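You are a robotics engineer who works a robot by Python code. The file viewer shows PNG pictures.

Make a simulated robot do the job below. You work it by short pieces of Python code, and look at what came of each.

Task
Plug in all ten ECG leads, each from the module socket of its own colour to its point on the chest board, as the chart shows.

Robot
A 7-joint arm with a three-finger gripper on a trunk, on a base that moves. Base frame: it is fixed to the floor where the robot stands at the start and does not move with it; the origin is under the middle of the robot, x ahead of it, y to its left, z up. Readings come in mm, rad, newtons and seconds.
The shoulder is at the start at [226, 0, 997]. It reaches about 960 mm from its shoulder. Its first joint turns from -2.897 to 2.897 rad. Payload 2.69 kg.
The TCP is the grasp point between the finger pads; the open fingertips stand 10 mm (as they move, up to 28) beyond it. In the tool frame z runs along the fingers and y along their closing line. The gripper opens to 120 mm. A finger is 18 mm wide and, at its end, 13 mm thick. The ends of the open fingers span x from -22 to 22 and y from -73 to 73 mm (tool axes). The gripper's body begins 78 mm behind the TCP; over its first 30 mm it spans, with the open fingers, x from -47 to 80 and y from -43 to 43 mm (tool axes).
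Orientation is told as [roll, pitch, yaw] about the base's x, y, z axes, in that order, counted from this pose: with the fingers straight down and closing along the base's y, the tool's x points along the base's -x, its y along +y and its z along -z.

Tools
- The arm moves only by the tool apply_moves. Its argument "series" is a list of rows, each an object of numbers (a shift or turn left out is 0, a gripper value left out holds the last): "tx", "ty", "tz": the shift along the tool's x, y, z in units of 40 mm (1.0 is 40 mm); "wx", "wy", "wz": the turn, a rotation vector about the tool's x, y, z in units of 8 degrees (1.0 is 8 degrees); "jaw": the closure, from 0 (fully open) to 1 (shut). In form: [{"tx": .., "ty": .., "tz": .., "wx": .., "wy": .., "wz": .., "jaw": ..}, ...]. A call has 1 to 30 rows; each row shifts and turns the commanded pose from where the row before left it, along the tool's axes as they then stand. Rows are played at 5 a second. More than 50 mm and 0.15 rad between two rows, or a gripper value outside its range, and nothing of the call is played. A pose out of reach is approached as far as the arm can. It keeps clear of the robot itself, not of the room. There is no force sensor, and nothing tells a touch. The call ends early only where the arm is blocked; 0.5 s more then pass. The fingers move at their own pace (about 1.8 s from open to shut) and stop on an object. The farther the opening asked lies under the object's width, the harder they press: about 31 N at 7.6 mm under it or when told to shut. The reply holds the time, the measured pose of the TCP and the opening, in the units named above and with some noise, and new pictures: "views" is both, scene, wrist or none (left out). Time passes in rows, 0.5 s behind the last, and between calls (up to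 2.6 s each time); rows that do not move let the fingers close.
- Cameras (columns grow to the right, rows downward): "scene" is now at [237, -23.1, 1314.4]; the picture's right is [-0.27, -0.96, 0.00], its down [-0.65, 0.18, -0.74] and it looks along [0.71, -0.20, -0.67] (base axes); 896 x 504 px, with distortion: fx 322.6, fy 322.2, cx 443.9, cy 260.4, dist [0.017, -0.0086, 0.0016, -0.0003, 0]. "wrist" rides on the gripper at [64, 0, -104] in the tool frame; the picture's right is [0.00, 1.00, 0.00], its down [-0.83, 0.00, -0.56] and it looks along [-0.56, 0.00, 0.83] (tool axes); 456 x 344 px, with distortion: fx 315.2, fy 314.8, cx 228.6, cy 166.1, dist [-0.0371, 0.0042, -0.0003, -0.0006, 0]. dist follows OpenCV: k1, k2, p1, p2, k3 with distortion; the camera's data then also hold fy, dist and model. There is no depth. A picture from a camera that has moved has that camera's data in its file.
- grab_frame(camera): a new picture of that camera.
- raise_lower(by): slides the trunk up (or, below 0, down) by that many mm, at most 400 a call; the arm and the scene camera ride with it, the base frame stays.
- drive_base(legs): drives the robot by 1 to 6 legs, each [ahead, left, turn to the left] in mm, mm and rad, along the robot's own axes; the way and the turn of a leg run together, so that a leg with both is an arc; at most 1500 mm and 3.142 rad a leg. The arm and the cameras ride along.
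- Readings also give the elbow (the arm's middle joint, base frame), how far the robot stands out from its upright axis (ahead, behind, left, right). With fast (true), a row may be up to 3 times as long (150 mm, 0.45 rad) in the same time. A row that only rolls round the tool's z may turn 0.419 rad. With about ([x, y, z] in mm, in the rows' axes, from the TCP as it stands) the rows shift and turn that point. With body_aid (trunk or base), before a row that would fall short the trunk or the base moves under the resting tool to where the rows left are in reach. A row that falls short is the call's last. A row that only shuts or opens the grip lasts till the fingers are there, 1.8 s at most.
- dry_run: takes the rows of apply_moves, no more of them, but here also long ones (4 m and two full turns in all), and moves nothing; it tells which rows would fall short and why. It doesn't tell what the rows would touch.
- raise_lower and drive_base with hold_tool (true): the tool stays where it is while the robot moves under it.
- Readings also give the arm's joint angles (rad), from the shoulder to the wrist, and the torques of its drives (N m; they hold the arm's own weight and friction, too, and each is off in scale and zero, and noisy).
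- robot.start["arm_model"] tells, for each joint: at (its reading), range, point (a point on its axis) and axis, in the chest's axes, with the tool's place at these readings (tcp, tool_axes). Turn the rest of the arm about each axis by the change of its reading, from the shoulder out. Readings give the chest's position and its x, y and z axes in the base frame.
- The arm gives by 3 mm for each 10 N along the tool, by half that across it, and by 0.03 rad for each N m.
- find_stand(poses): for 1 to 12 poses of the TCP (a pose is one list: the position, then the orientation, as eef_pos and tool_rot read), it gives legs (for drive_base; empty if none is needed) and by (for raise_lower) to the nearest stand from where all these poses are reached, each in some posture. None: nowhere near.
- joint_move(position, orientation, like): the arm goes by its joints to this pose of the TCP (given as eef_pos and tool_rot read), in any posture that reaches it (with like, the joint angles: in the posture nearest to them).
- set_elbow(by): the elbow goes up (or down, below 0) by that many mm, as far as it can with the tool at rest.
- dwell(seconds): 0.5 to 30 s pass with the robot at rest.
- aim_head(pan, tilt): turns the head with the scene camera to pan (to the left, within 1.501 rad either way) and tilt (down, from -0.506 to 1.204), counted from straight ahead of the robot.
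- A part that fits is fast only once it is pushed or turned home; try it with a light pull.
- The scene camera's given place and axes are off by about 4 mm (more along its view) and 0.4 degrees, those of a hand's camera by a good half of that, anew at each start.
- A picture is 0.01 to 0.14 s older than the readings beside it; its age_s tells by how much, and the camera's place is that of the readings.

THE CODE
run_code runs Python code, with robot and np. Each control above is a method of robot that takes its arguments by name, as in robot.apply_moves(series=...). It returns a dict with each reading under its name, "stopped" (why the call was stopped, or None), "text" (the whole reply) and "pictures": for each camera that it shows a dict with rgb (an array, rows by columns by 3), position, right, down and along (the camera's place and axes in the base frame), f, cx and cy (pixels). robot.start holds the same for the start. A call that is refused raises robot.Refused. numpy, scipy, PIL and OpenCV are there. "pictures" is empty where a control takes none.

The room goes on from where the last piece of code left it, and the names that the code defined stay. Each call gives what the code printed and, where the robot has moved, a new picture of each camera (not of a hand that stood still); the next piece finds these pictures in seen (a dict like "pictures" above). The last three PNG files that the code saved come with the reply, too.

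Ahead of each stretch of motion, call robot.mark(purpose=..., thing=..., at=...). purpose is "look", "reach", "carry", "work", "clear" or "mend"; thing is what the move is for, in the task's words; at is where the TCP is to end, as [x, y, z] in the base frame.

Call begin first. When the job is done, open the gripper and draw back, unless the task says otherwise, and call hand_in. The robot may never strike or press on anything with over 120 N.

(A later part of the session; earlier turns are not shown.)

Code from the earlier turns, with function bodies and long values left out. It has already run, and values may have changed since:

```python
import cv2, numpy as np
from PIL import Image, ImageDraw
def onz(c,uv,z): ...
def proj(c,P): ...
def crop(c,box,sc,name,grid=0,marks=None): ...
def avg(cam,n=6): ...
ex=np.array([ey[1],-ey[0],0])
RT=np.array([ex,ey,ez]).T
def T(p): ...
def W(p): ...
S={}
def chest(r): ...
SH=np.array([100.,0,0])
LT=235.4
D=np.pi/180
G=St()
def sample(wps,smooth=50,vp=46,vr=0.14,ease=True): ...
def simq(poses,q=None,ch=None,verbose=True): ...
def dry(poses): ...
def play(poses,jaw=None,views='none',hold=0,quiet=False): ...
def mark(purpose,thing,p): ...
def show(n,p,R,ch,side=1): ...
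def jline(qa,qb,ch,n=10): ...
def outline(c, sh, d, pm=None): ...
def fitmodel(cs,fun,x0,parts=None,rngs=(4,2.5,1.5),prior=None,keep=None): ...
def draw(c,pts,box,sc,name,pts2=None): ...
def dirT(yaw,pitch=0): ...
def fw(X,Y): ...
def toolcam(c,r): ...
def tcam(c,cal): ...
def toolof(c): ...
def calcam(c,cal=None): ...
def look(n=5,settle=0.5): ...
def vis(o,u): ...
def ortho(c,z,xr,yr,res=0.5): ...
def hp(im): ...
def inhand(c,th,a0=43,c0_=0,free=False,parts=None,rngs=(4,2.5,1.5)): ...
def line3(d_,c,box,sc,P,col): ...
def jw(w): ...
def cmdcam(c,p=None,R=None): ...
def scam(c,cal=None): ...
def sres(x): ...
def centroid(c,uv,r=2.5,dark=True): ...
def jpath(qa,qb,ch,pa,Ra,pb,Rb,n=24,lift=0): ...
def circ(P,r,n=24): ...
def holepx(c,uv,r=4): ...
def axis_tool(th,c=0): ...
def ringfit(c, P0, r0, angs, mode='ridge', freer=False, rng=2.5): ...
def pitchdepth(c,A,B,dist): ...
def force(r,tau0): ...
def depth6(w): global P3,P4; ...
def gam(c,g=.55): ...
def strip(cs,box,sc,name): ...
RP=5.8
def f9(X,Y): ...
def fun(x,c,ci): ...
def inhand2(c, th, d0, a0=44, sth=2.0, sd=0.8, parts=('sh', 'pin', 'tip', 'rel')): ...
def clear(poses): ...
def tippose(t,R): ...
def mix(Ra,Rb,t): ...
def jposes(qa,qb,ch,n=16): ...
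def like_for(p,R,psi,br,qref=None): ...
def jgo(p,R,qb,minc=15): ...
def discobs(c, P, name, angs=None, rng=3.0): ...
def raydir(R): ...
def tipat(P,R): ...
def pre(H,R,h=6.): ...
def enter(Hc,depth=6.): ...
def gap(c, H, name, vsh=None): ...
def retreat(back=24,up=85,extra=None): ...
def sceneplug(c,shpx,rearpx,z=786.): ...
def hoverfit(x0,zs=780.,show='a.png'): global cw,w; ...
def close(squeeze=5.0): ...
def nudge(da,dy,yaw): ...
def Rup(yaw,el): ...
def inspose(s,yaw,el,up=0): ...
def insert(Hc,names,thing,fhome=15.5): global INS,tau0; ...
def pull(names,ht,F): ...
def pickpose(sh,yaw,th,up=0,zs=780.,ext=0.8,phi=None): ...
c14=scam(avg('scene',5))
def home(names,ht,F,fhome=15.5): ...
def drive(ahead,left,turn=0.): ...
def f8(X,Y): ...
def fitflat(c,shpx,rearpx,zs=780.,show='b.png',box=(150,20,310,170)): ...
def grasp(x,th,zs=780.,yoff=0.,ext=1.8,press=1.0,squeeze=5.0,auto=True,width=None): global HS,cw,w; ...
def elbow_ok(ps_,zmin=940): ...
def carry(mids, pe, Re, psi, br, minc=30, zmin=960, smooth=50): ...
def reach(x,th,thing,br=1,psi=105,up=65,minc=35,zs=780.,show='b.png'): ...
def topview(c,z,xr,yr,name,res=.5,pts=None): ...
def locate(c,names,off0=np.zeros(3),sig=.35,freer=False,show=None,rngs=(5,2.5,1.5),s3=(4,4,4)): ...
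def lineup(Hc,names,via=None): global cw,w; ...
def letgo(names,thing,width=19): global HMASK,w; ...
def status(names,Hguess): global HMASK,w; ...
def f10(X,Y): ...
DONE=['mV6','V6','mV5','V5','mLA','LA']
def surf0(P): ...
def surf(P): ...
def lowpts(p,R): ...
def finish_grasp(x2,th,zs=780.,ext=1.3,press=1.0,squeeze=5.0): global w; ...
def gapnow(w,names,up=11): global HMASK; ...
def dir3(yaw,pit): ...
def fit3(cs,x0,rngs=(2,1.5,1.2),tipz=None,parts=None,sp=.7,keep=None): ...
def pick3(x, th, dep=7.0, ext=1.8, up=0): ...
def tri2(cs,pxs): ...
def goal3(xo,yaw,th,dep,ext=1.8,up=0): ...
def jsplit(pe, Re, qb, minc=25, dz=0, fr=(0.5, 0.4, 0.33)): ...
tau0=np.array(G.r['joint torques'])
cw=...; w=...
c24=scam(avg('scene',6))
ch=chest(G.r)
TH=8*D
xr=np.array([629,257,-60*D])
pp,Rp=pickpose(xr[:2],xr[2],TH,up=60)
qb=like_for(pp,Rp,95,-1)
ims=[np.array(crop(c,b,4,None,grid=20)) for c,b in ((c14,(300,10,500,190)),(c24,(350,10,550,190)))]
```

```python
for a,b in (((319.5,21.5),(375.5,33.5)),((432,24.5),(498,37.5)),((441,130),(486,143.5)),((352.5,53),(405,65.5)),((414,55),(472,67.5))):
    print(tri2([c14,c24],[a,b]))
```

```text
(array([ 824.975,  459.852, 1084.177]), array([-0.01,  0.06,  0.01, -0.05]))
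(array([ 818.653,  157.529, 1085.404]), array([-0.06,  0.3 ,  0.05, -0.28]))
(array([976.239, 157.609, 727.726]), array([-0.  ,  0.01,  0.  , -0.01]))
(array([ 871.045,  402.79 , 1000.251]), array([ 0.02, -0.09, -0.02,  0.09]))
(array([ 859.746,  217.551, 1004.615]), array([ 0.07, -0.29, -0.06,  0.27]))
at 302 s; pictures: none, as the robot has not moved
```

```python
mark('reach','red lead, board end',pp-[0,0,60]); ok=jgo(pp,Rp,qb,30)
if ok: x=hoverfit(xr,show='b.png')
```

```text
t 306.4 T [614.9 278.5 870.4] err [ 0.46 -0.68  0.23] [-0.2  -0.07  0.1 ] w 18.7 q [-0.407, 1.705, 1.501, 0.431, -1.653, -1.595, 1.009] stopped None
cam-tool T [614.42 278.35 869.96] lag [-0.06 -0.82 -0.21] [-0.13 -0.02  0.3 ] w 18.7 tau [-0.13, 37.35, -6.37, 0.14, -0.1, 0.19, -0.15]
plug [628.14 258.7 ] yaw -68.4 res 0.16 moved [-0.86  1.7  -0.15]
at 307 s; pictures: scene, wrist, b.png
```

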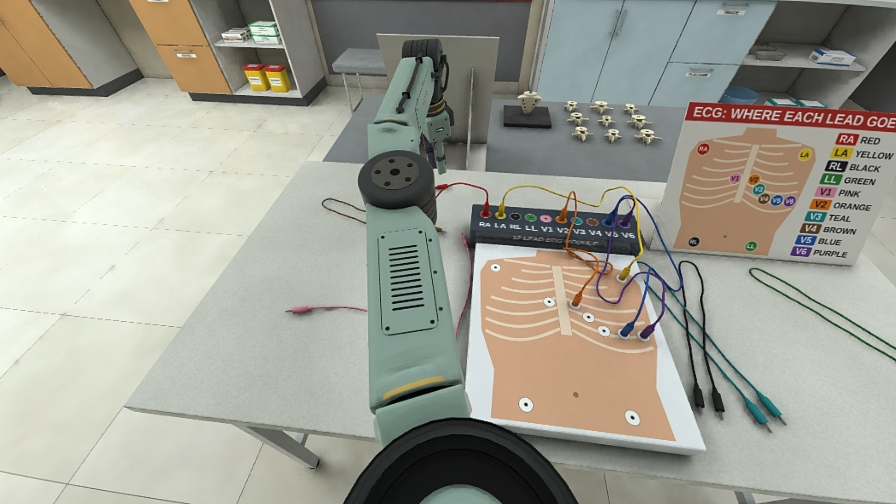

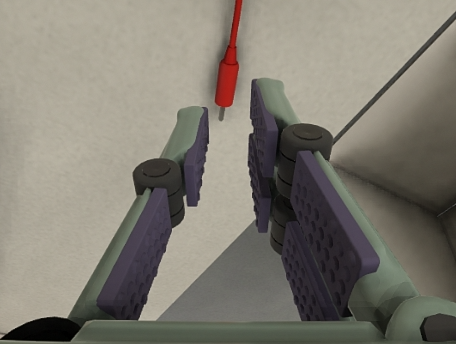

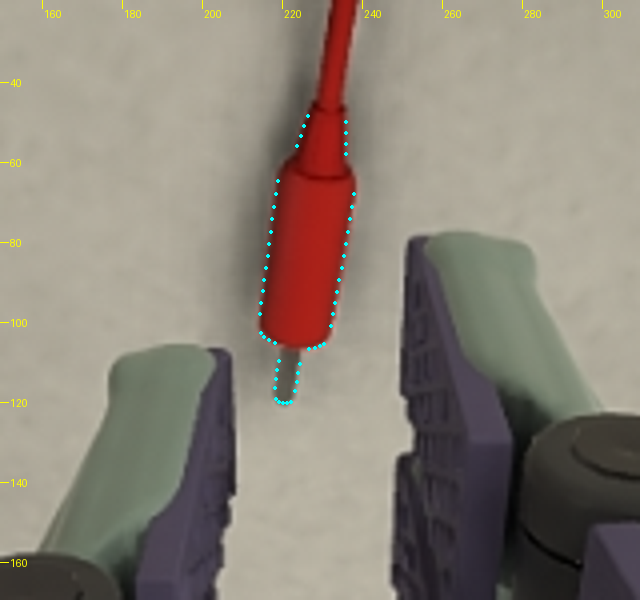

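```python
def flatpose(x,th,dyaw=0.,ext=2.2,up=0,zs=780.):
    mid=x[:2]-13.3*np.array([np.cos(x[2]),np.sin(x[2])]); y=x[2]+dyaw
    return pickpose(mid+13.3*np.array([np.cos(y),np.sin(y)]),y,th,up=up,zs=zs,ext=ext)
def flatfit(x,zs=780.,rngs=(4,2.5,1.5,1.5),name='a.png'):
    global w,cw
    w=look(4); cw=cmdcam(w); z=zs+RP
    x2,e,dat=fitmodel([cw],lambda x,c,ci:outline(c,W([x[0],x[1],z]),dirT(x[2])),x,rngs=rngs); print('fit',x2[:2].round(2),'yaw %.1f'%(x2[2]/D),'moved',(x2-x).round(2),'res %.2f'%e)
    draw(dict(cw,rgb=gam(w,.7)),proj(cw,[o[1] for o in outline(cw,W([x2[0],x2[1],z]),dirT(x2[2]))]),(170,60,290,200),5,name); return x2,e
def grasp2(x,th,dyaw=0.,ext=2.2,press=1.0,width=None,yoff=0.,near=True):
    global w,tau0
    if near:
        pp,Rp=flatpose(x,th,dyaw,ext); pp=pp+yoff*Rp[:,1]
        play(sample([(G.p,G.R),(pp+[0,0,20],Rp),(pp+[0,0,6],Rp)],smooth=10,vp=18),quiet=True,jaw=jw(width) if width else None)
        x2,e=flatfit(x); G.x2=x2
        if np.abs(x2-x)[:2].max()>4.5 or e>.45: print('odd fit'); return False
    else: x2=x
    pp,Rp=flatpose(x2,th,dyaw,ext); pp=pp+.5*yoff*Rp[:,1]; tau0=np.array(G.r['joint torques'])
    play(sample([(G.p,G.R),(pp+[0,0,2],Rp)],vp=6,vr=.06,ease=False)+[(pp-[0,0,press],Rp)],quiet=True); w=look(4)
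    xx,sh,dd,t=inhand(w,th,44*np.cos(th)+ext-.7); F=force(G.r,tau0); print('F',F.round(1))
    draw(dict(t,rgb=gam(w,.7)),proj(t,[o[1] for o in outline(t,sh,dd)]),(180,70,280,200),5,'a.png'); G.pre=(xx,F)
    if not(.8<xx[0]-44*np.cos(th)<4 and abs(xx[1])<2.8 and F[2]>1.2): print('not closed'); return False
    return close()
TH=8.5*D; pp,Rp=flatpose(x,TH,5*D); ch=chest(G.r); print(np.linalg.norm(pp-LT*Rp[:,2]-ch[0]-ch[1]@SH)); ps_=sample([(G.p,G.R),(pp+[0,0,20],Rp),(pp-[0,0,1],Rp)],vp=18); q=simq(ps_); print(dry(ps_))
if q is not None: ok=grasp2(x,TH,5*D,width=21); print(ok)
```

```text
715.1022674211657
ok 5 q [-0.45   1.62   1.518  0.499 -1.647 -1.514  1.057] psi 88 min margin 0.4 min elbow z 1018
every row is in reach
cam-tool T [614.73 282.95 817.1 ] lag [-0.57 -0.66  0.78] [0.05 0.16 0.6 ] w 21.0 tau [0.13, 37.89, -6.2, 0.88, -0.15, 0.14, -0.13]
fit [627.93 259.99] yaw -68.5 moved [-0.21  1.29 -0.  ] res 0.11
cam-tool T [616.6  284.29 811.04] lag [ 1.49 -0.62  1.71] [0.02 0.16 0.07] w 21.0 tau [-0.37, 34.4, -5.74, 0.69, -0.07, -0.08, -0.09]
a 46.58 (corner 43.52) y -1.51 yaw -4.63 pitch,n  res 0.12 sh [-24.928  -1.508  28.949]
F [0.2 0.  4.1]
width 12.0
True
at 312 s; pictures: scene, wrist, a.png
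```

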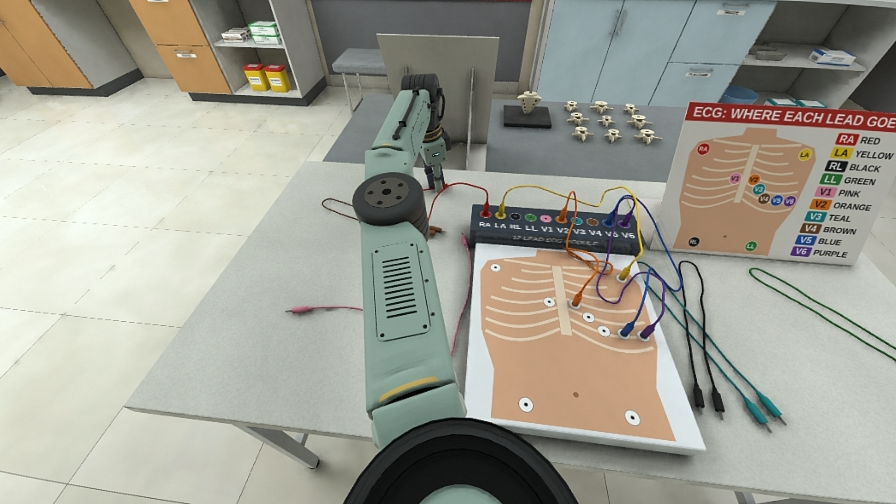

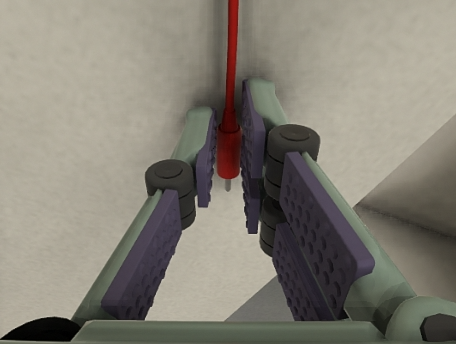

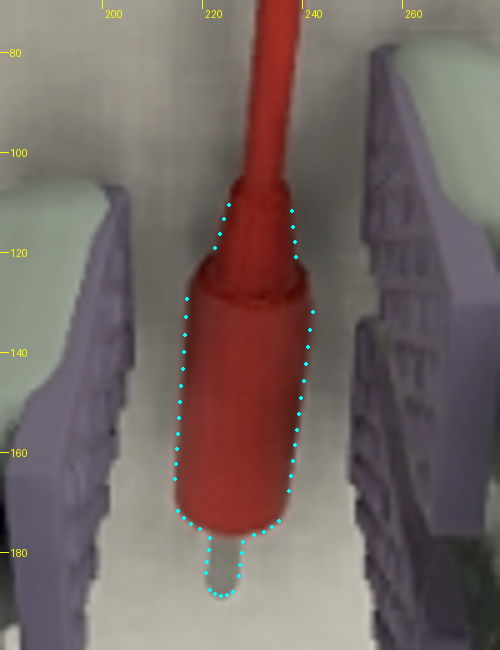

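```python
Rp=G.R.copy(); p1=G.p+[0,0,35]-8*ex; HS=inhand2(calcam(avg('wrist',4)),TH,6.1,a0=46,sd=.3,sth=.7)
Rf=Rup(-20*D,22*D)
wps=[(G.p,Rp),(p1,Rp),tippose([622,160,875],mix(Rp,Rf,.3)),tippose([612,30,920],mix(Rp,Rf,.65)),tippose([600,-75,950],mix(Rp,Rf,.85))]
ps_=sample(wps,smooth=40,vp=40); q=simq(ps_); print(clear(ps_[2:]),dry(ps_)); R=wps[-1][1]; print((R[:,2]@RT).round(2),(R[:,0]@RT).round(2))
ch=chest(G.r)
for yaw in (-55,-70,-90): show('RA %d'%yaw,*inspose(S['RA'],yaw*D,10*D,50),ch); show('  down',*inspose(S['RA'],yaw*D,10*D,-14),ch)
```

```text
a 47.59 (corner 43.62) y -0.41 yaw -0.87 th 7.5 d 5.37 res 0.28 tip [-39.462  -0.613  30.498]
ok 17 q [-0.445  1.981  1.685  1.609 -0.92  -0.971  1.512] psi 112 min margin 0.18 min elbow z 1025
57.6 every row is in reach
[ 0.87 -0.15 -0.47] [0.49 0.18 0.85]
RA -55      psi 105 [-1.66  1.76  1.8   2.37 -0.36  0.29  2.01] m 0.20 ez 1057 | psi 110 [-1.64  1.84  1.84  2.37  2.52 -0.33 -0.89] m 0.20 ez 1083 |
  down      psi 105 [-1.62  1.67  1.97  2.32 -0.44  0.29  2.26] m 0.24 ez 1020 | psi 110 [-1.58  1.74  2.01  2.32  2.46 -0.33 -0.66] m 0.24 ez 1045 |
RA -70      psi 105 [-1.56  1.74  1.8   2.15 -0.11  0.63  1.8 ] m 0.41 ez 1052 | psi 80 [-1.6   1.36  1.59  2.15 -2.57 -0.72 -1.94] m 0.29 ez 923 |
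  down      psi 105 [-1.52  1.66  1.93  2.11 -0.09  0.62  1.92] m 0.45 ez 1017 | psi 125 [-1.38  1.93  2.14  2.11  2.52 -0.73 -0.76] m 0.23 ez 1106 |
RA -90      psi 100 [-1.37  1.65  1.75  1.86  0.06  1.07  1.68] m 0.51 ez 1021 | psi 80 [-1.39  1.37  1.54  1.86 -2.73 -1.13 -1.76] m 0.13 ez 928 |
  down      psi 105 [-1.32  1.63  1.91  1.82  0.03  1.05  1.85] m 0.53 ez 1009 | psi 135 [-1.11  1.99  2.29  1.82  2.64 -1.15 -0.84] m 0.17 ez 1124 |
at 312 s; pictures: scene, wrist
```

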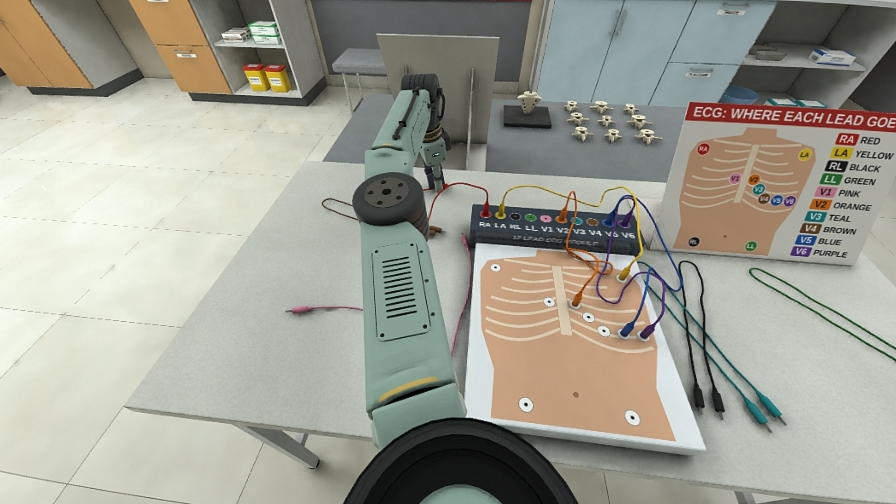

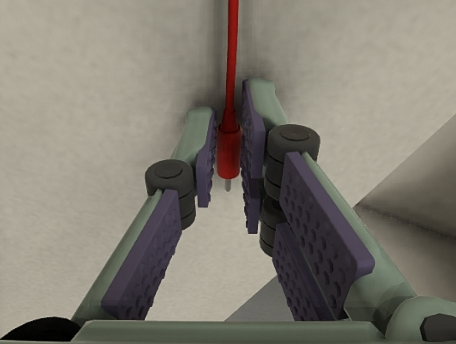

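```python
mark('carry','red lead, board end',inspose(S['RA'],-80*D,10*D,0)[0]); play(ps_)
c25=scam(avg('scene',5)); crop(c25,(300,120,660,300),4,'a.png',grid=20); wl=calcam(avg('wrist',4)); HS=inhand2(wl,TH,6.1,a0=46,sd=.3,sth=.7)
```

```text
t 315.3 T [594.7 -64.7 997.3] err [ 1.94 -0.54 -0.83] [0.06 0.23 0.04] w 12.0 q [-0.447, 1.892, 1.593, 1.6, -0.876, -1.045, 1.587] tau [-0.61, 26.76, -12.78, -2.25, 2.01, 0.33, -0.11] elbow [ 213.  285. 1108.]
a 47.40 (corner 43.63) y -0.30 yaw -0.64 th 7.4 d 5.46 res 0.19 tip [-39.29   -0.456  30.259]
at 316 s; pictures: scene, wrist, a.png
```

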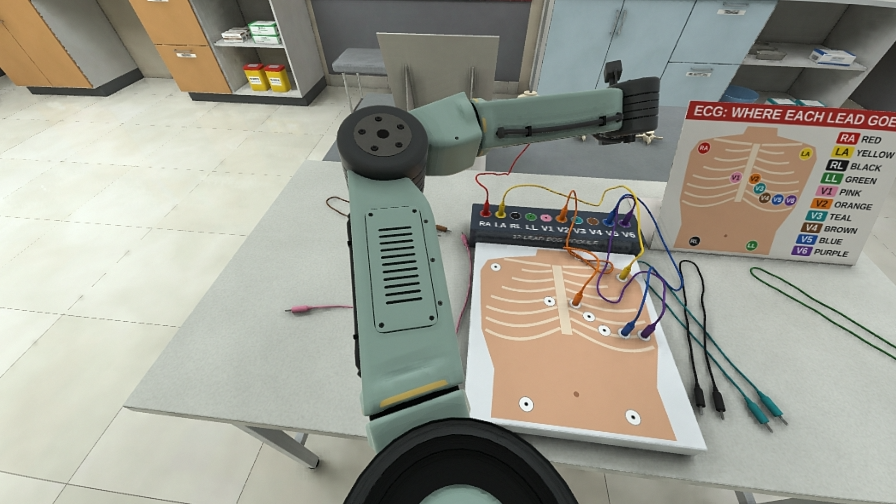

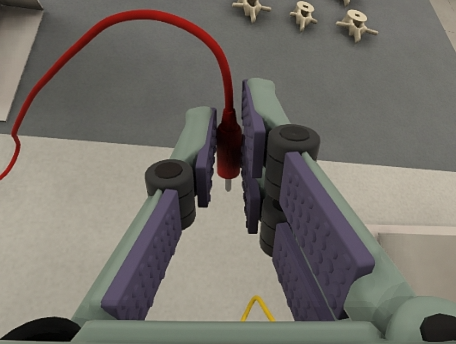

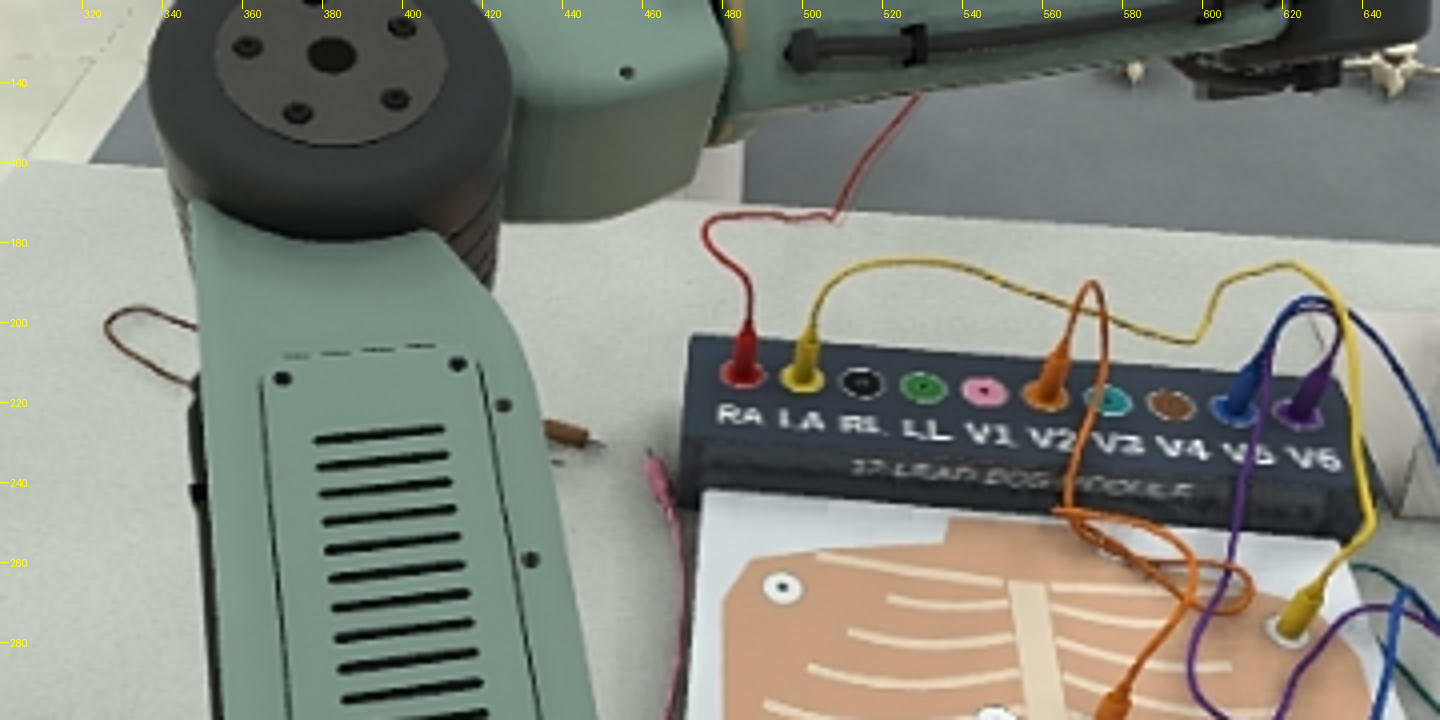

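```python
pe,Re=inspose(S['RA'],-80*D,9*D,50); ch=chest(G.r); qb=like_for(pe,Re,105,1)
mids=[tippose([590,130,950],Rup(-15*D,24*D)),tippose([520,235,920],Rup(-22*D,18*D))]
ps_=sample([(G.p,G.R)]+mids,smooth=60); q=simq(ps_); jline(q,qb,ch,5)
```

```text
ok 9 q [-1.385  1.809  1.602  2.025 -0.884 -0.299  2.187] psi 103 min margin 0.27 min elbow z 1080
0.0 [529. 231. 958.] [ 0.88 -0.36 -0.31] [ 0.29 -0.11  0.95] wrist [ 297.  325. 1039.]
0.2 [516. 203. 970.] [ 0.84 -0.51 -0.19] [ 0.17 -0.1   0.98] wrist [ 295.  336. 1021.]
0.4 [487. 173. 971.] [ 0.74 -0.66 -0.12] [ 0.08 -0.09  0.99] wrist [ 293.  347. 1003.]
0.6 [444. 146. 960.] [ 0.59 -0.8  -0.09] [ 0.03 -0.09  1.  ] wrist [289. 358. 984.]
0.8 [389. 128. 937.] [ 0.39 -0.91 -0.11] [ 0.02 -0.11  0.99] wrist [285. 368. 966.]
1.0 [325. 121. 906.] [ 0.17 -0.97 -0.16] [ 0.04 -0.15  0.99] wrist [280. 377. 947.]
at 316 s; pictures: none, as the robot has not moved
```

```python
mids=[tippose([585,130,950],Rup(-15*D,24*D)),tippose([520,215,925],Rup(-18*D,18*D)),tippose([430,210,905],Rup(-22*D,14*D))]
ps_=sample([(G.p,G.R)]+mids,smooth=60); q=simq(ps_); jline(q,qb,ch,4)
ok=carry(mids,pe,Re,105,1,smooth=60); print(ok)
if ok:
    names=['RA']; w=look(); cw=cmdcam(w); Hc,_=locate(cw,names,np.zeros(3),show='b.png',s3=(4,4,.8))
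```

```text
ok 10 q [-1.584  1.592  1.543  2.356 -0.621 -0.461  2.098] psi 91 min margin 0.21 min elbow z 1004
0.0 [437. 207. 944.] [ 0.9  -0.36 -0.24] [ 0.23 -0.08  0.97] wrist [ 200.  303. 1007.]
0.25 [439. 171. 959.] [ 0.82 -0.56 -0.12] [ 0.1  -0.06  0.99] wrist [223. 319. 992.]
0.5 [419. 140. 958.] [ 0.66 -0.75 -0.07] [ 0.03 -0.06  1.  ] wrist [245. 336. 976.]
0.75 [379. 121. 938.] [ 0.44 -0.89 -0.08] [ 0.01 -0.09  1.  ] wrist [263. 356. 961.]
1.0 [325. 121. 906.] [ 0.17 -0.97 -0.16] [ 0.04 -0.15  0.99] wrist [280. 377. 947.]
ok 10 q [-1.584  1.592  1.543  2.356 -0.621 -0.461  2.098] psi 91 min margin 0.21 min elbow z 1004
clear 105.0 34.8 qb [-1.458  1.729  1.807  2.004 -0.081  0.859  1.794]
t 318.3 T [412.2 216.5 949.6] err [ 0.58 -0.96 -0.85] [-0.16  0.01  0.02] w 12.0 q [-1.585, 1.604, 1.552, 2.36, -0.593, -0.454, 2.061] tau [-0.35, 17.31, -11.77, -0.29, 0.9, 0.65, -0.07] elbow [ -81.  530. 1008.]
t 320.9 T [320.4 148.9 909.9] err [ 0.53  0.32 -0.14] [ 0.15 -0.03  0.1 ] w 12.0 q [-1.471, 1.693, 1.777, 2.009, -0.021, 0.855, 1.738] stopped None
True
cam-tool T [320.58 148.69 910.54] lag [0.72 0.14 0.5 ] [-0.03  0.14  0.24] w 12.0 tau [0.03, 18.68, -12.2, 0.17, -1.75, 0.14, -0.06]
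shift [-0.91 -0.2  -0.14] pts [48] own 0.0 res 0.07
at 322 s; pictures: scene, wrist, b.png
```

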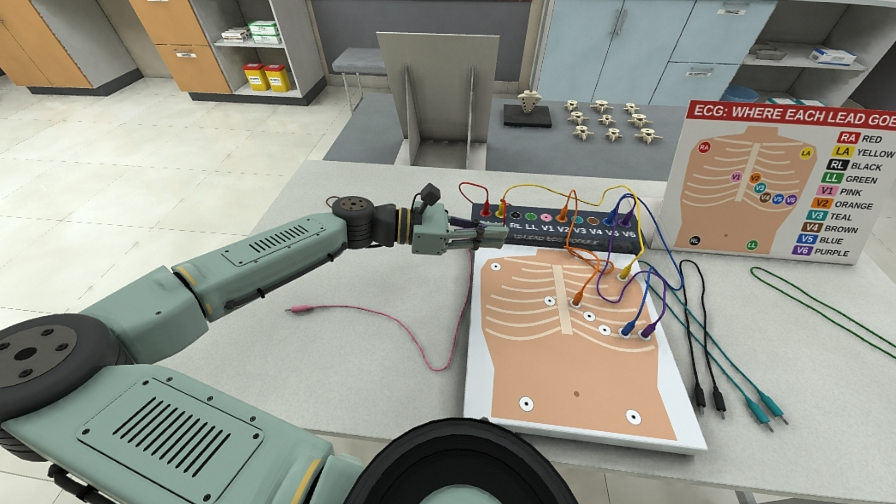

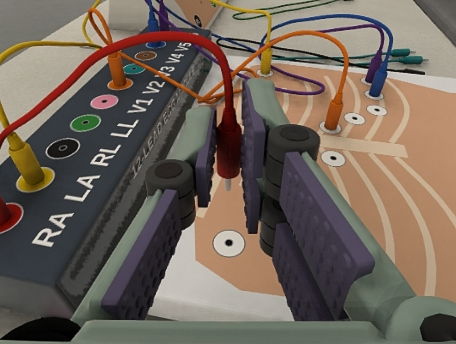

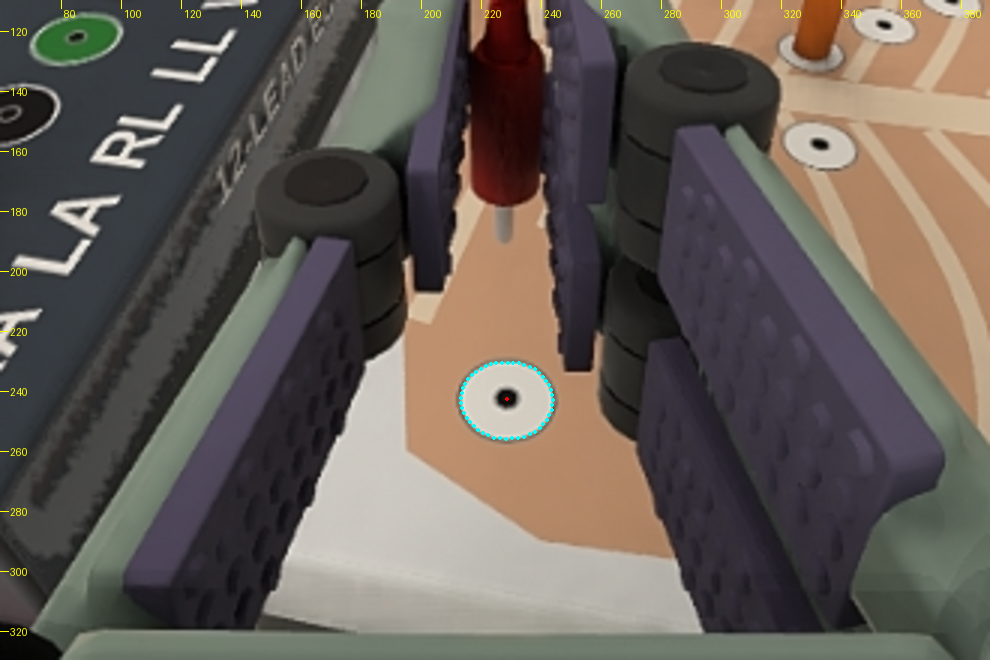

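```python
HS=inhand2(w,TH,6.1,a0=47,sd=.3,sth=.7)
_=locate(cw,['RA','mRL','mLL','V1'],np.zeros(3)); print(_[1].round(2))
names=['RA']; Hc=lineup(Hc,names)
_=locate(cw,['RA','mRL','mLL','V1'],Hc-S['RA']); print(_[1].round(2))
crop(gam(w,.8),(205,165,250,210),16,'a.png',grid=5,marks=proj(cw,[Hc,G.p+G.R@HS['tip']]))
```

```text
a 47.38 (corner 43.57) y -0.31 yaw -0.71 th 8.1 d 5.75 res 0.16 tip [-39.275  -0.483  30.665]
shift [-0.98  0.16  0.42] pts [48, 48, 48, 39] own 3.52 res 0.13
[-0.94  0.3   0.42  0.   -0.01 -1.21 -3.2  -1.28 -3.52  0.56  1.35  0.  ]
cam-tool T [317.21 155.52 866.45] lag [-0.51  0.16  0.5 ] [0.06 0.27 0.22] w 12.0 tau [0.07, 19.72, -12.22, 0.35, -1.77, 0.26, -0.11]
shift [-0.74 -0.06  0.1 ] pts [16] own 0.0 res 0.05
hole-tip [ 1.3  -6.47 -5.76]
shift [-0.51 -0.3  -0.22] pts [16, 48, 48, 48] own 5.65 res 0.24
[-0.55 -0.22 -0.22 -0.16 -0.02 -0.03 -4.97  0.02 -5.65  0.27  1.61  0.  ]
at 324 s; pictures: scene, wrist, b.png, a.png
```

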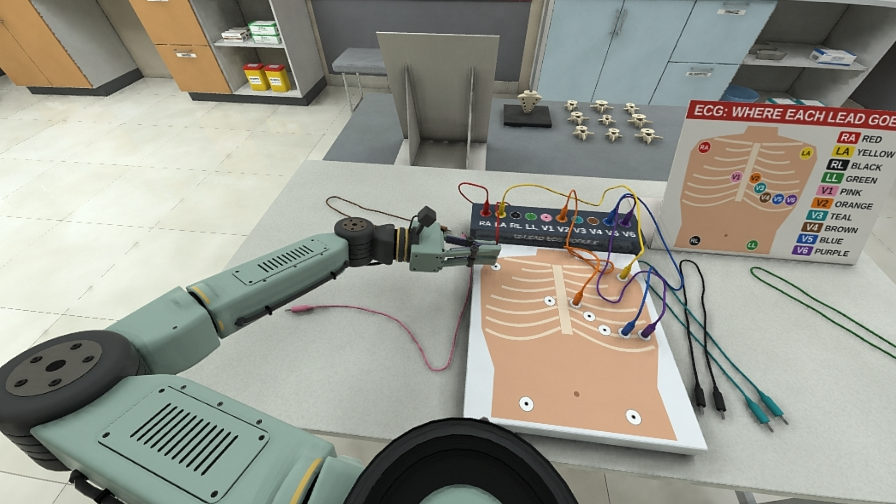

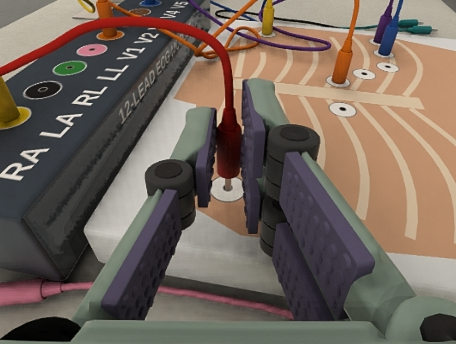

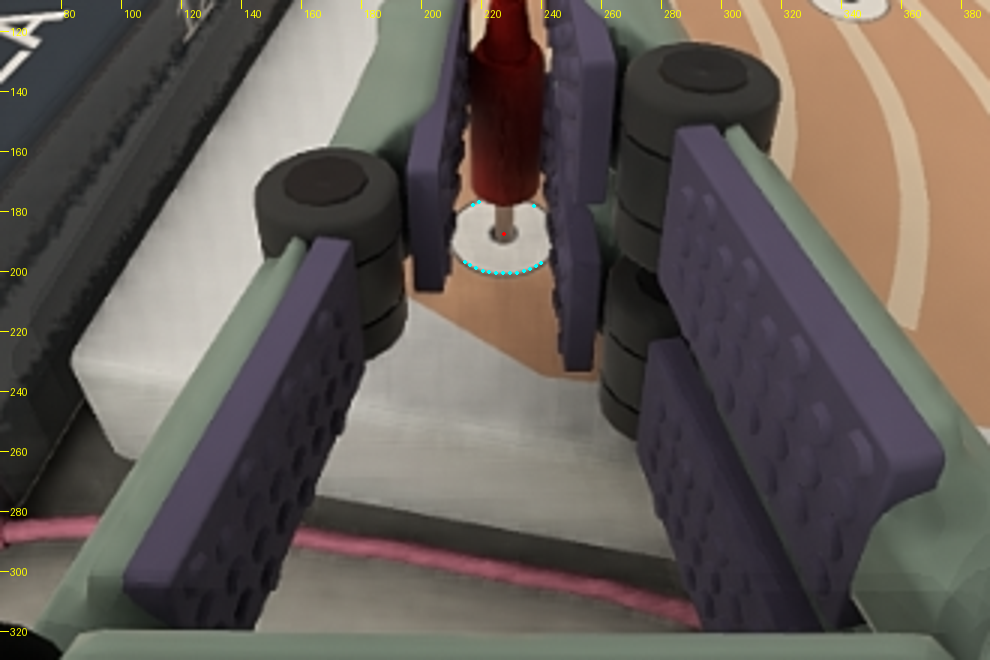

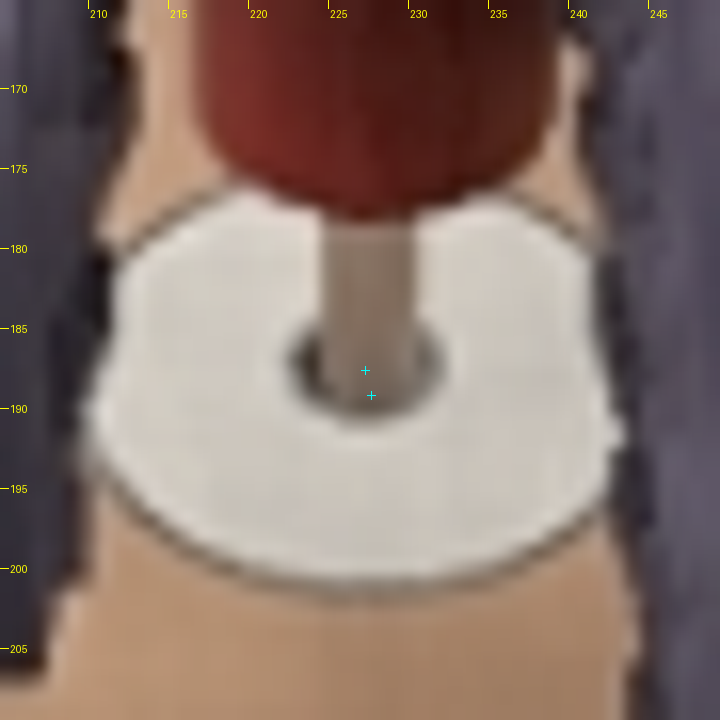

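```python
ok=insert(Hc,names,'red lead, board end'); print(ok)
if ok: letgo(names,'red lead, board end'); DONE.append('RA')
strip(INS,(200,100,260,205),5,'a.png')
c26=scam(avg('scene',6)); crop(c26,(300,165,520,265),6,'b.png',grid=10)
```

```text
cam-tool T [319.49 149.61 854.9 ] lag [0.43 0.92 1.7 ] [-0.2  0.2  0.1] w 12.0 tau [-0.19, 19.17, -11.4, 0.58, -1.11, 0.15, -0.11]
shift [-0.39  0.7   0.92] pts [11] own 0.01 res 0.05
   hole-tip [-0.01  0.19  6.05] F [0.3 0.2 2.9]
lean [-0.1  0.9]
cam-tool T [319.11 149.64 845.78] lag [0.1  0.46 5.84] [-0.85  0.04  0.19] w 12.0 tau [0.49, 19.91, -4.66, 0.0, 2.16, -0.37, -0.09]
shift [-0.44  0.33  0.66] pts [7] own 0.01 res 0.04
   hole-tip [ 0.17  0.27 14.61] F [ 2.2  1.1 19.2]
cam-tool T [318.65 148.75 844.85] lag [-0.36 -0.43 -1.47] [0.03 0.44 0.06] w 12.0 tau [-0.31, 20.22, -14.18, 0.52, -2.33, -0.05, 0.0]
shift [-1.12  0.14 -0.34] pts [6] own 0.01 res 0.02
   hole-tip [ 0.3   0.31 14.94] F [-1.8  0.2 -3. ]
pull -3.0 gave -0.33
True
cam-tool T [318.38 149.06 846.42] lag [-0.62 -0.13  0.09] [-0.    0.42  0.04] w 19.3 tau [-0.05, 19.34, -12.53, 1.35, -1.69, 0.25, -0.17]
shift [-1.52  0.16  0.94] pts [33] own 0.0 res 0.04
gap 0.8
at 329 s; pictures: scene, wrist, a.png, b.png
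```

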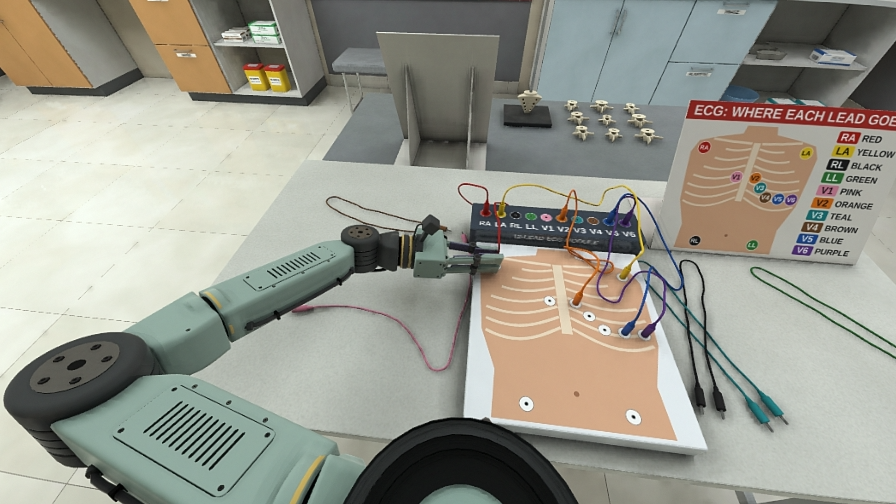

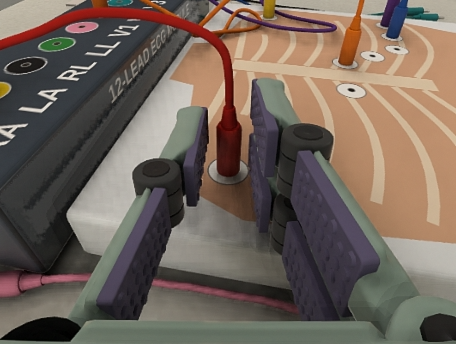

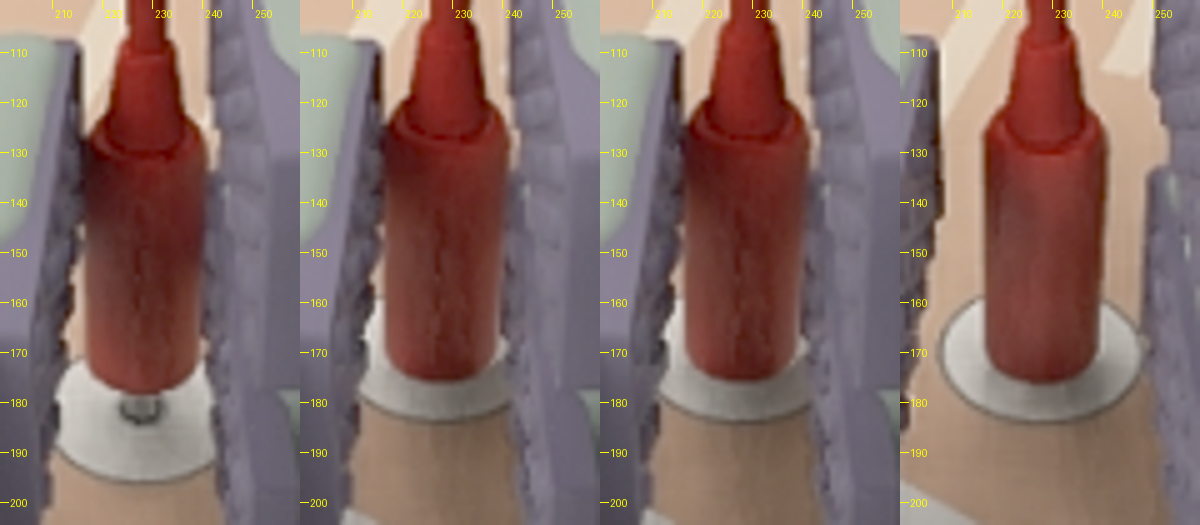

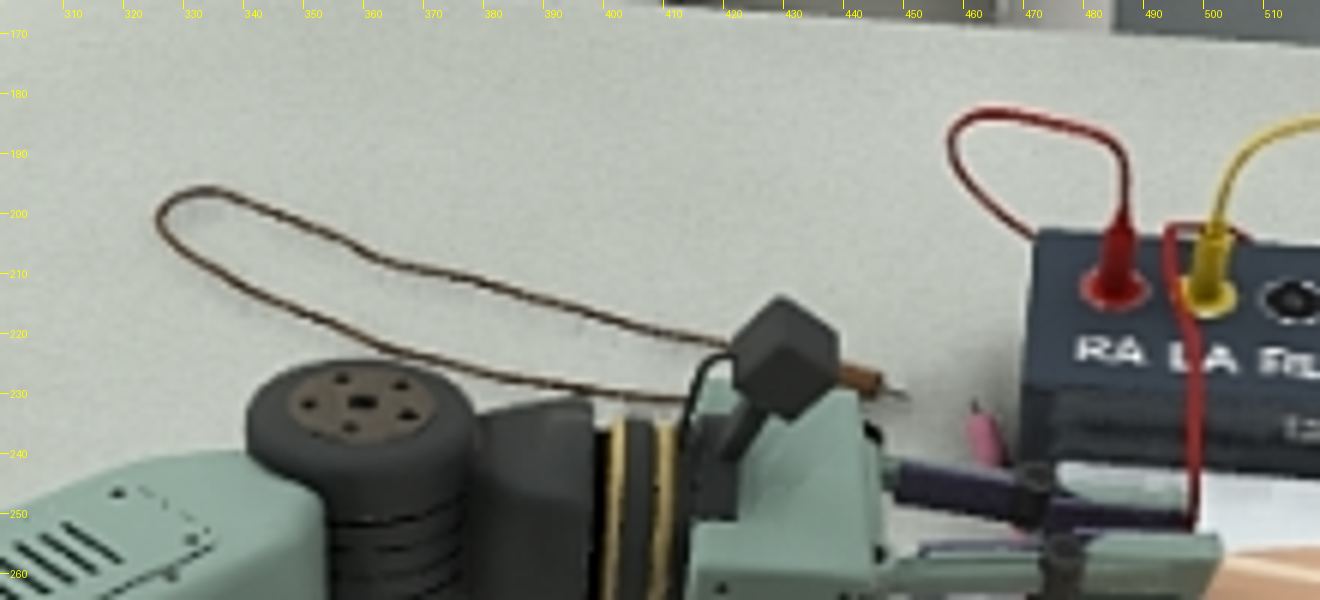

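```python
a=T(onz(c26,(446,228.3),786)); b=T(onz(c26,(436,226),786)); xb=np.array([a[0],a[1],np.arctan2(*(a-b)[1::-1])]); print(xb[:2],xb[2]/D, 'other pin',T(onz(c25,(439,235),786)))
TH=10.5*D; PHI=3.5*D; pp,Rp=flatpose(xb,TH,up=65); ch=chest(G.r); show('hover',pp,Rp,ch)
p1=G.p-26*G.R[:,2]+[0,0,4]; p2=G.p-60*G.R[:,2]+[0,0,60]; ps_=sample([(G.p,G.R),(p1,G.R),(p2,G.R)],smooth=20,vp=32); q=simq(ps_)
qb=like_for(pp,Rp,95,-1); jline(q,qb,ch,10)
```

```text
[454.032 241.586] -102.18459456568357 other pin [430.895 255.354 786.   ]
hover       psi 95 [-0.97  1.77  1.51  1.4   1.22  1.56 -1.81] m 0.39 ez 1068 | psi 95 [-0.97  1.77  1.51  1.4  -1.92 -1.56  1.33] m 0.39 ez 1068 |
ok 5 q [-1.564  1.67   1.749  1.934  0.031  1.018  1.7  ] psi 101 min margin 0.49 min elbow z 990
0.0 [314. 180. 911.] [ 0.17 -0.97 -0.16] [ 0.04 -0.15  0.99] wrist [268. 436. 953.]
0.1 [405. 194. 950.] [ 0.43 -0.9  -0.06] [ 0.12 -0.01  0.99] wrist [291. 431. 966.]
0.2 [486. 225. 978.] [ 0.66 -0.75 -0.01] [0.2  0.16 0.97] wrist [313. 424. 979.]
0.3 [552. 267. 988.] [ 0.83 -0.56 -0.02] [0.26 0.35 0.9 ] wrist [334. 415. 994.]
0.4 [598. 309. 980.] [ 0.92 -0.36 -0.11] [0.3  0.52 0.8 ] wrist [ 354.  405. 1009.]
0.5 [623. 342. 955.] [ 0.95 -0.19 -0.26] [0.32 0.68 0.66] wrist [ 374.  393. 1024.]
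0.6 [626. 359. 920.] [ 0.89 -0.08 -0.46] [0.32 0.81 0.49] wrist [ 392.  379. 1040.]
0.7 [608. 358. 884.] [ 0.75 -0.03 -0.66] [0.3  0.9  0.31] wrist [ 410.  365. 1057.]
0.8 [571. 337. 854.] [ 0.55 -0.05 -0.83] [0.27 0.95 0.13] wrist [ 426.  349. 1073.]
0.9 [520. 303. 841.] [ 0.3  -0.11 -0.95] [ 0.24  0.97 -0.04] wrist [ 440.  333. 1090.]
1.0 [459. 265. 848.] [ 0.02 -0.19 -0.98] [ 0.22  0.96 -0.18] wrist [ 454.  315. 1107.]
at 329 s; pictures: none, as the robot has not moved
```

```python
play(ps_,quiet=True); mark('reach','brown lead, module end',pp-[0,0,65]); ok=jgo(pp,Rp,qb,25)
if ok: x=hoverfit(xb,show='b.png'); topview(cw,786,(390,510),(200,350),'a.png',res=.17)
```

```text
t 334.6 T [458.8 269.3 876.9] err [ 0.12 -0.88  0.98] [-0.18 -0.01  0.23] w 19.3 q [-0.97, 1.754, 1.503, 1.407, -1.906, -1.56, 1.325] stopped None
cam-tool T [459.3  270.13 877.43] lag [ 0.67 -0.02  1.51] [-0.2  -0.17  0.45] w 19.3 tau [-0.17, 28.3, -12.57, -0.68, -0.2, 0.16, -0.06]
plug [451.  241.9] yaw -108.6 res 0.22 moved [-3.03  0.32 -0.11]
at 335 s; pictures: scene, wrist, b.png, a.png
```

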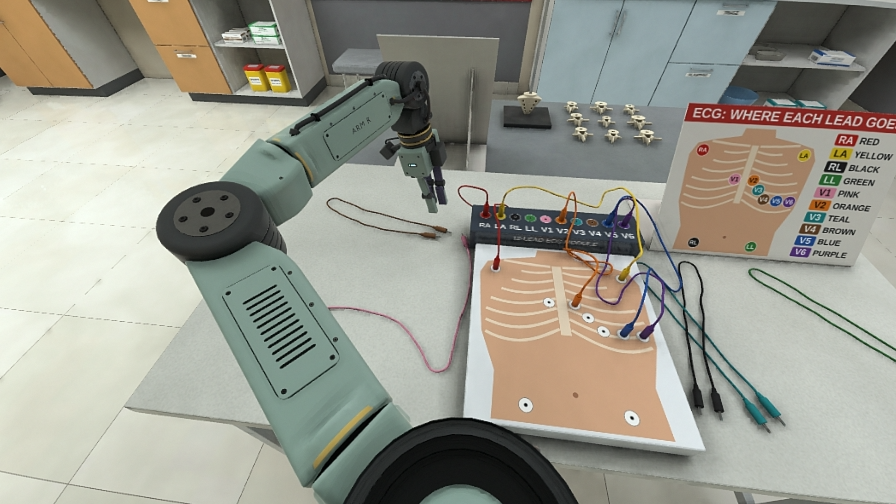

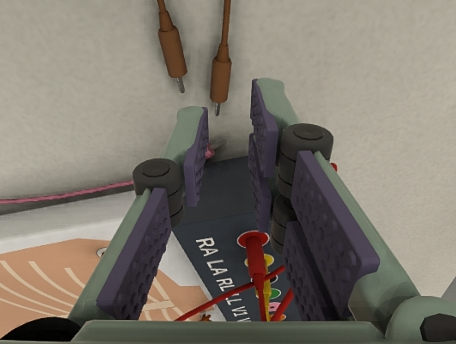

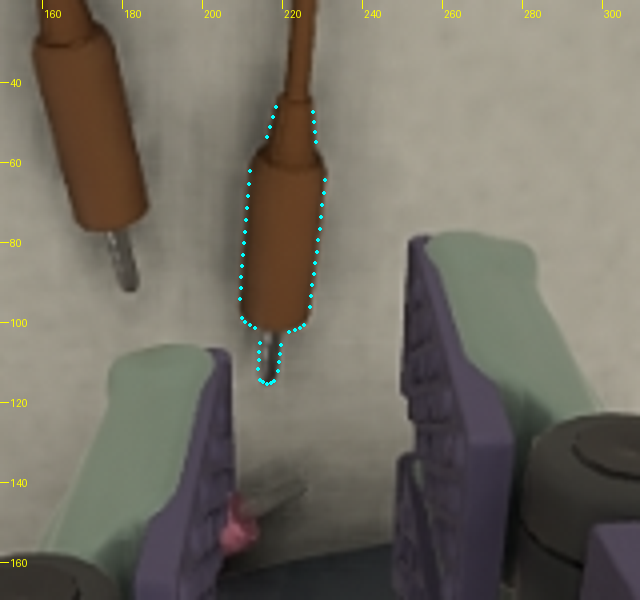

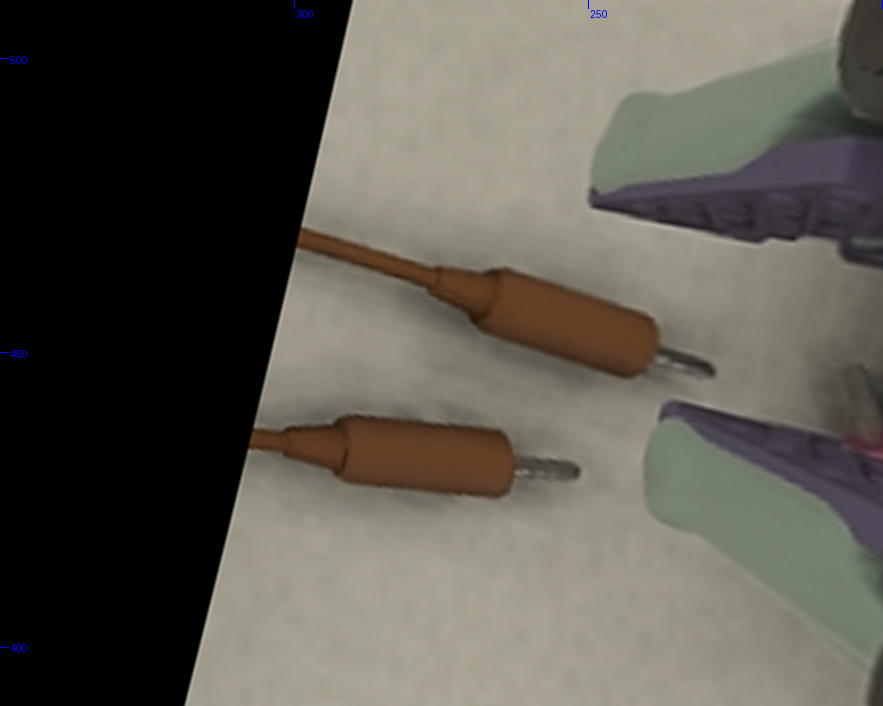

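```python
TH=9.5*D; ok=grasp2(x,TH,0.,width=16.2,yoff=1.2); print(ok)
```

```text
cam-tool T [460.3  270.1  817.33] lag [0.54 1.09 0.63] [-0.16 -0.15  0.29] w 15.9 tau [-0.21, 28.92, -12.51, -0.4, -0.3, 0.06, -0.05]
fit [450.8  241.42] yaw -108.4 moved [-0.2  -0.48  0.  ] res 0.16
cam-tool T [459.98 269.23 810.26] lag [1.04 0.49 0.6 ] [-0.19 -0.16  0.29] w 15.9 tau [-0.52, 26.84, -11.74, -0.53, -0.24, 0.09, -0.19]
a 46.64 (corner 43.40) y -1.05 yaw 0.32 pitch,n  res 0.12 sh [-24.959  -1.046  29.778]
F [-0.3  0.3  2.7]
width 11.9
True
at 339 s; pictures: scene, wrist, a.png
```

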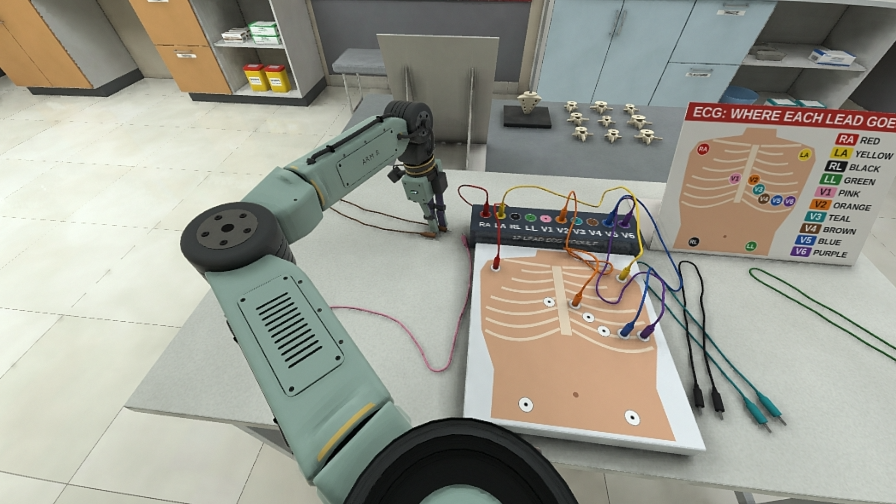

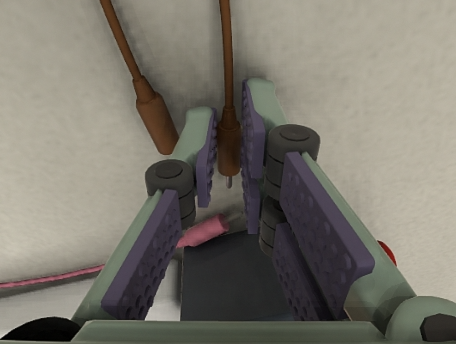

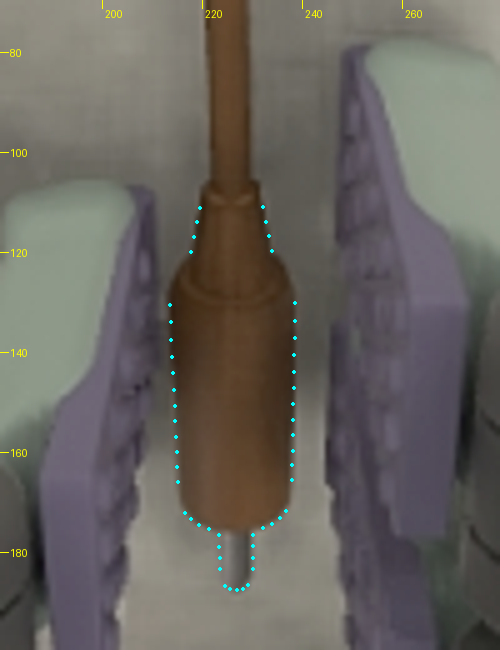

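```python
Rp=G.R.copy(); HS=inhand2(calcam(avg('wrist',4)),TH,6.1,a0=46.5,sd=.3,sth=.7); ch=chest(G.r)
pe,Re=inspose(S['mV4'],-40*D,11.5*D,52); show('mV4',pe,Re,ch); show('down',pe-[0,0,66],Re,ch)
Rf=Rup(-20*D,28*D)
mids=[(G.p+[0,0,45]+8*ex,Rp),tippose([545,255,900],mix(Rp,Rf,.25)),tippose([600,130,945],mix(Rp,Rf,.6)),tippose([590,-20,950],mix(Rp,Rf,.92)),tippose([530,-75,945],Rup(-32*D,22*D))]
ps_=sample([(G.p,G.R)]+mids+[(pe+[0,0,15],Re),(pe,Re)],smooth=50); q=simq(ps_); print(clear(ps_[2:]))
ps_=sample([(G.p,G.R)]+mids,smooth=50); q=simq(ps_); jline(q,like_for(pe,Re,105,-1),ch,4)
```

```text
a 46.44 (corner 43.42) y -0.07 yaw -0.08 th 9.3 d 5.88 res 0.11 tip [-38.299  -0.094  31.716]
mV4         psi 80 [-0.89  1.4   1.52  2.21  2.75  0.7  -1.09] m 0.11 ez 937 | psi 105 [-0.87  1.79  1.72  2.21 -0.08 -0.61  1.42] m 0.35 ez 1070 |
down        psi 130 [-0.66  2.06  2.13  2.19 -2.73  0.75 -2.43] m 0.11 ez 1149 | psi 105 [-0.83  1.7   1.87  2.19  0.16 -0.64  1.3 ] m 0.38 ez 1035 |
ok 20 q [-0.891  1.457  1.55   2.213 -0.357 -0.682  1.967] psi 84 min margin 0.29 min elbow z 957
13.2
ok 18 q [-0.722  1.778  1.495  1.926 -0.803 -0.746  2.019] psi 97 min margin 0.29 min elbow z 1044
0.0 [539. -81. 982.] [ 0.79 -0.49 -0.37] [ 0.32 -0.2   0.93] wrist [ 332.   49. 1081.]
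0.25 [529. -76. 971.] [ 0.8  -0.5  -0.32] [ 0.26 -0.18  0.95] wrist [ 317.   56. 1055.]
0.5 [512. -75. 959.] [ 0.8  -0.53 -0.27] [ 0.22 -0.17  0.96] wrist [ 301.   65. 1030.]
0.75 [489. -77. 946.] [ 0.78 -0.58 -0.23] [ 0.18 -0.15  0.97] wrist [ 283.   75. 1006.]
1.0 [461. -81. 932.] [ 0.75 -0.63 -0.2 ] [ 0.15 -0.13  0.98] wrist [263.  85. 984.]
at 339 s; pictures: none, as the robot has not moved
```

```python
mark('carry','brown lead, module end',inspose(S['mV4'],-40*D,11.5*D,0)[0])
ok=carry(mids,pe,Re,105,-1,minc=12); print(ok)
if ok:
    names=['mV4','mV3']; w=look(); HS=inhand2(w,TH,6.1,a0=46.5,sd=.3,sth=.7); cw=cmdcam(w); Hc,_=locate(cw,names,np.zeros(3),show='b.png')
```

```text
ok 18 q [-0.722  1.778  1.495  1.926 -0.803 -0.746  2.019] psi 97 min margin 0.29 min elbow z 1044
clear 81.0 13.2 qb [-0.87   1.789  1.72   2.213 -0.085 -0.607  1.422]
t 343.3 T [515.9 -68.1 993.7] err [-1.33 -1.02  1.31] [ 0.15 -0.11 -0.05] w 11.9 q [-0.723, 1.815, 1.52, 1.927, -0.799, -0.721, 1.981] tau [0.43, 22.85, -13.7, -2.17, 1.38, 0.42, -0.14] elbow [ 175.  373. 1085.]
t 345.0 T [439.8 -63.5 937.3] err [ 0.3  -0.51 -0.05] [-0.2  -0.27  0.03] w 11.9 q [-0.869, 1.798, 1.724, 2.215, -0.066, -0.609, 1.4] stopped None
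True
cam-tool T [439.12 -61.4  938.08] lag [-0.39  1.56  0.73] [-0.33 -0.09  0.13] w 11.9 tau [0.05, 19.23, -12.58, -1.15, 1.36, -0.19, -0.06]
a 46.20 (corner 43.57) y -0.03 yaw -0.02 th 8.0 d 5.20 res 0.22 tip [-38.042  -0.031  30.953]
shift [-1.26 -0.96 -0.15] pts [44, 44] own 0.07 res 0.05
at 346 s; pictures: scene, wrist, b.png
```

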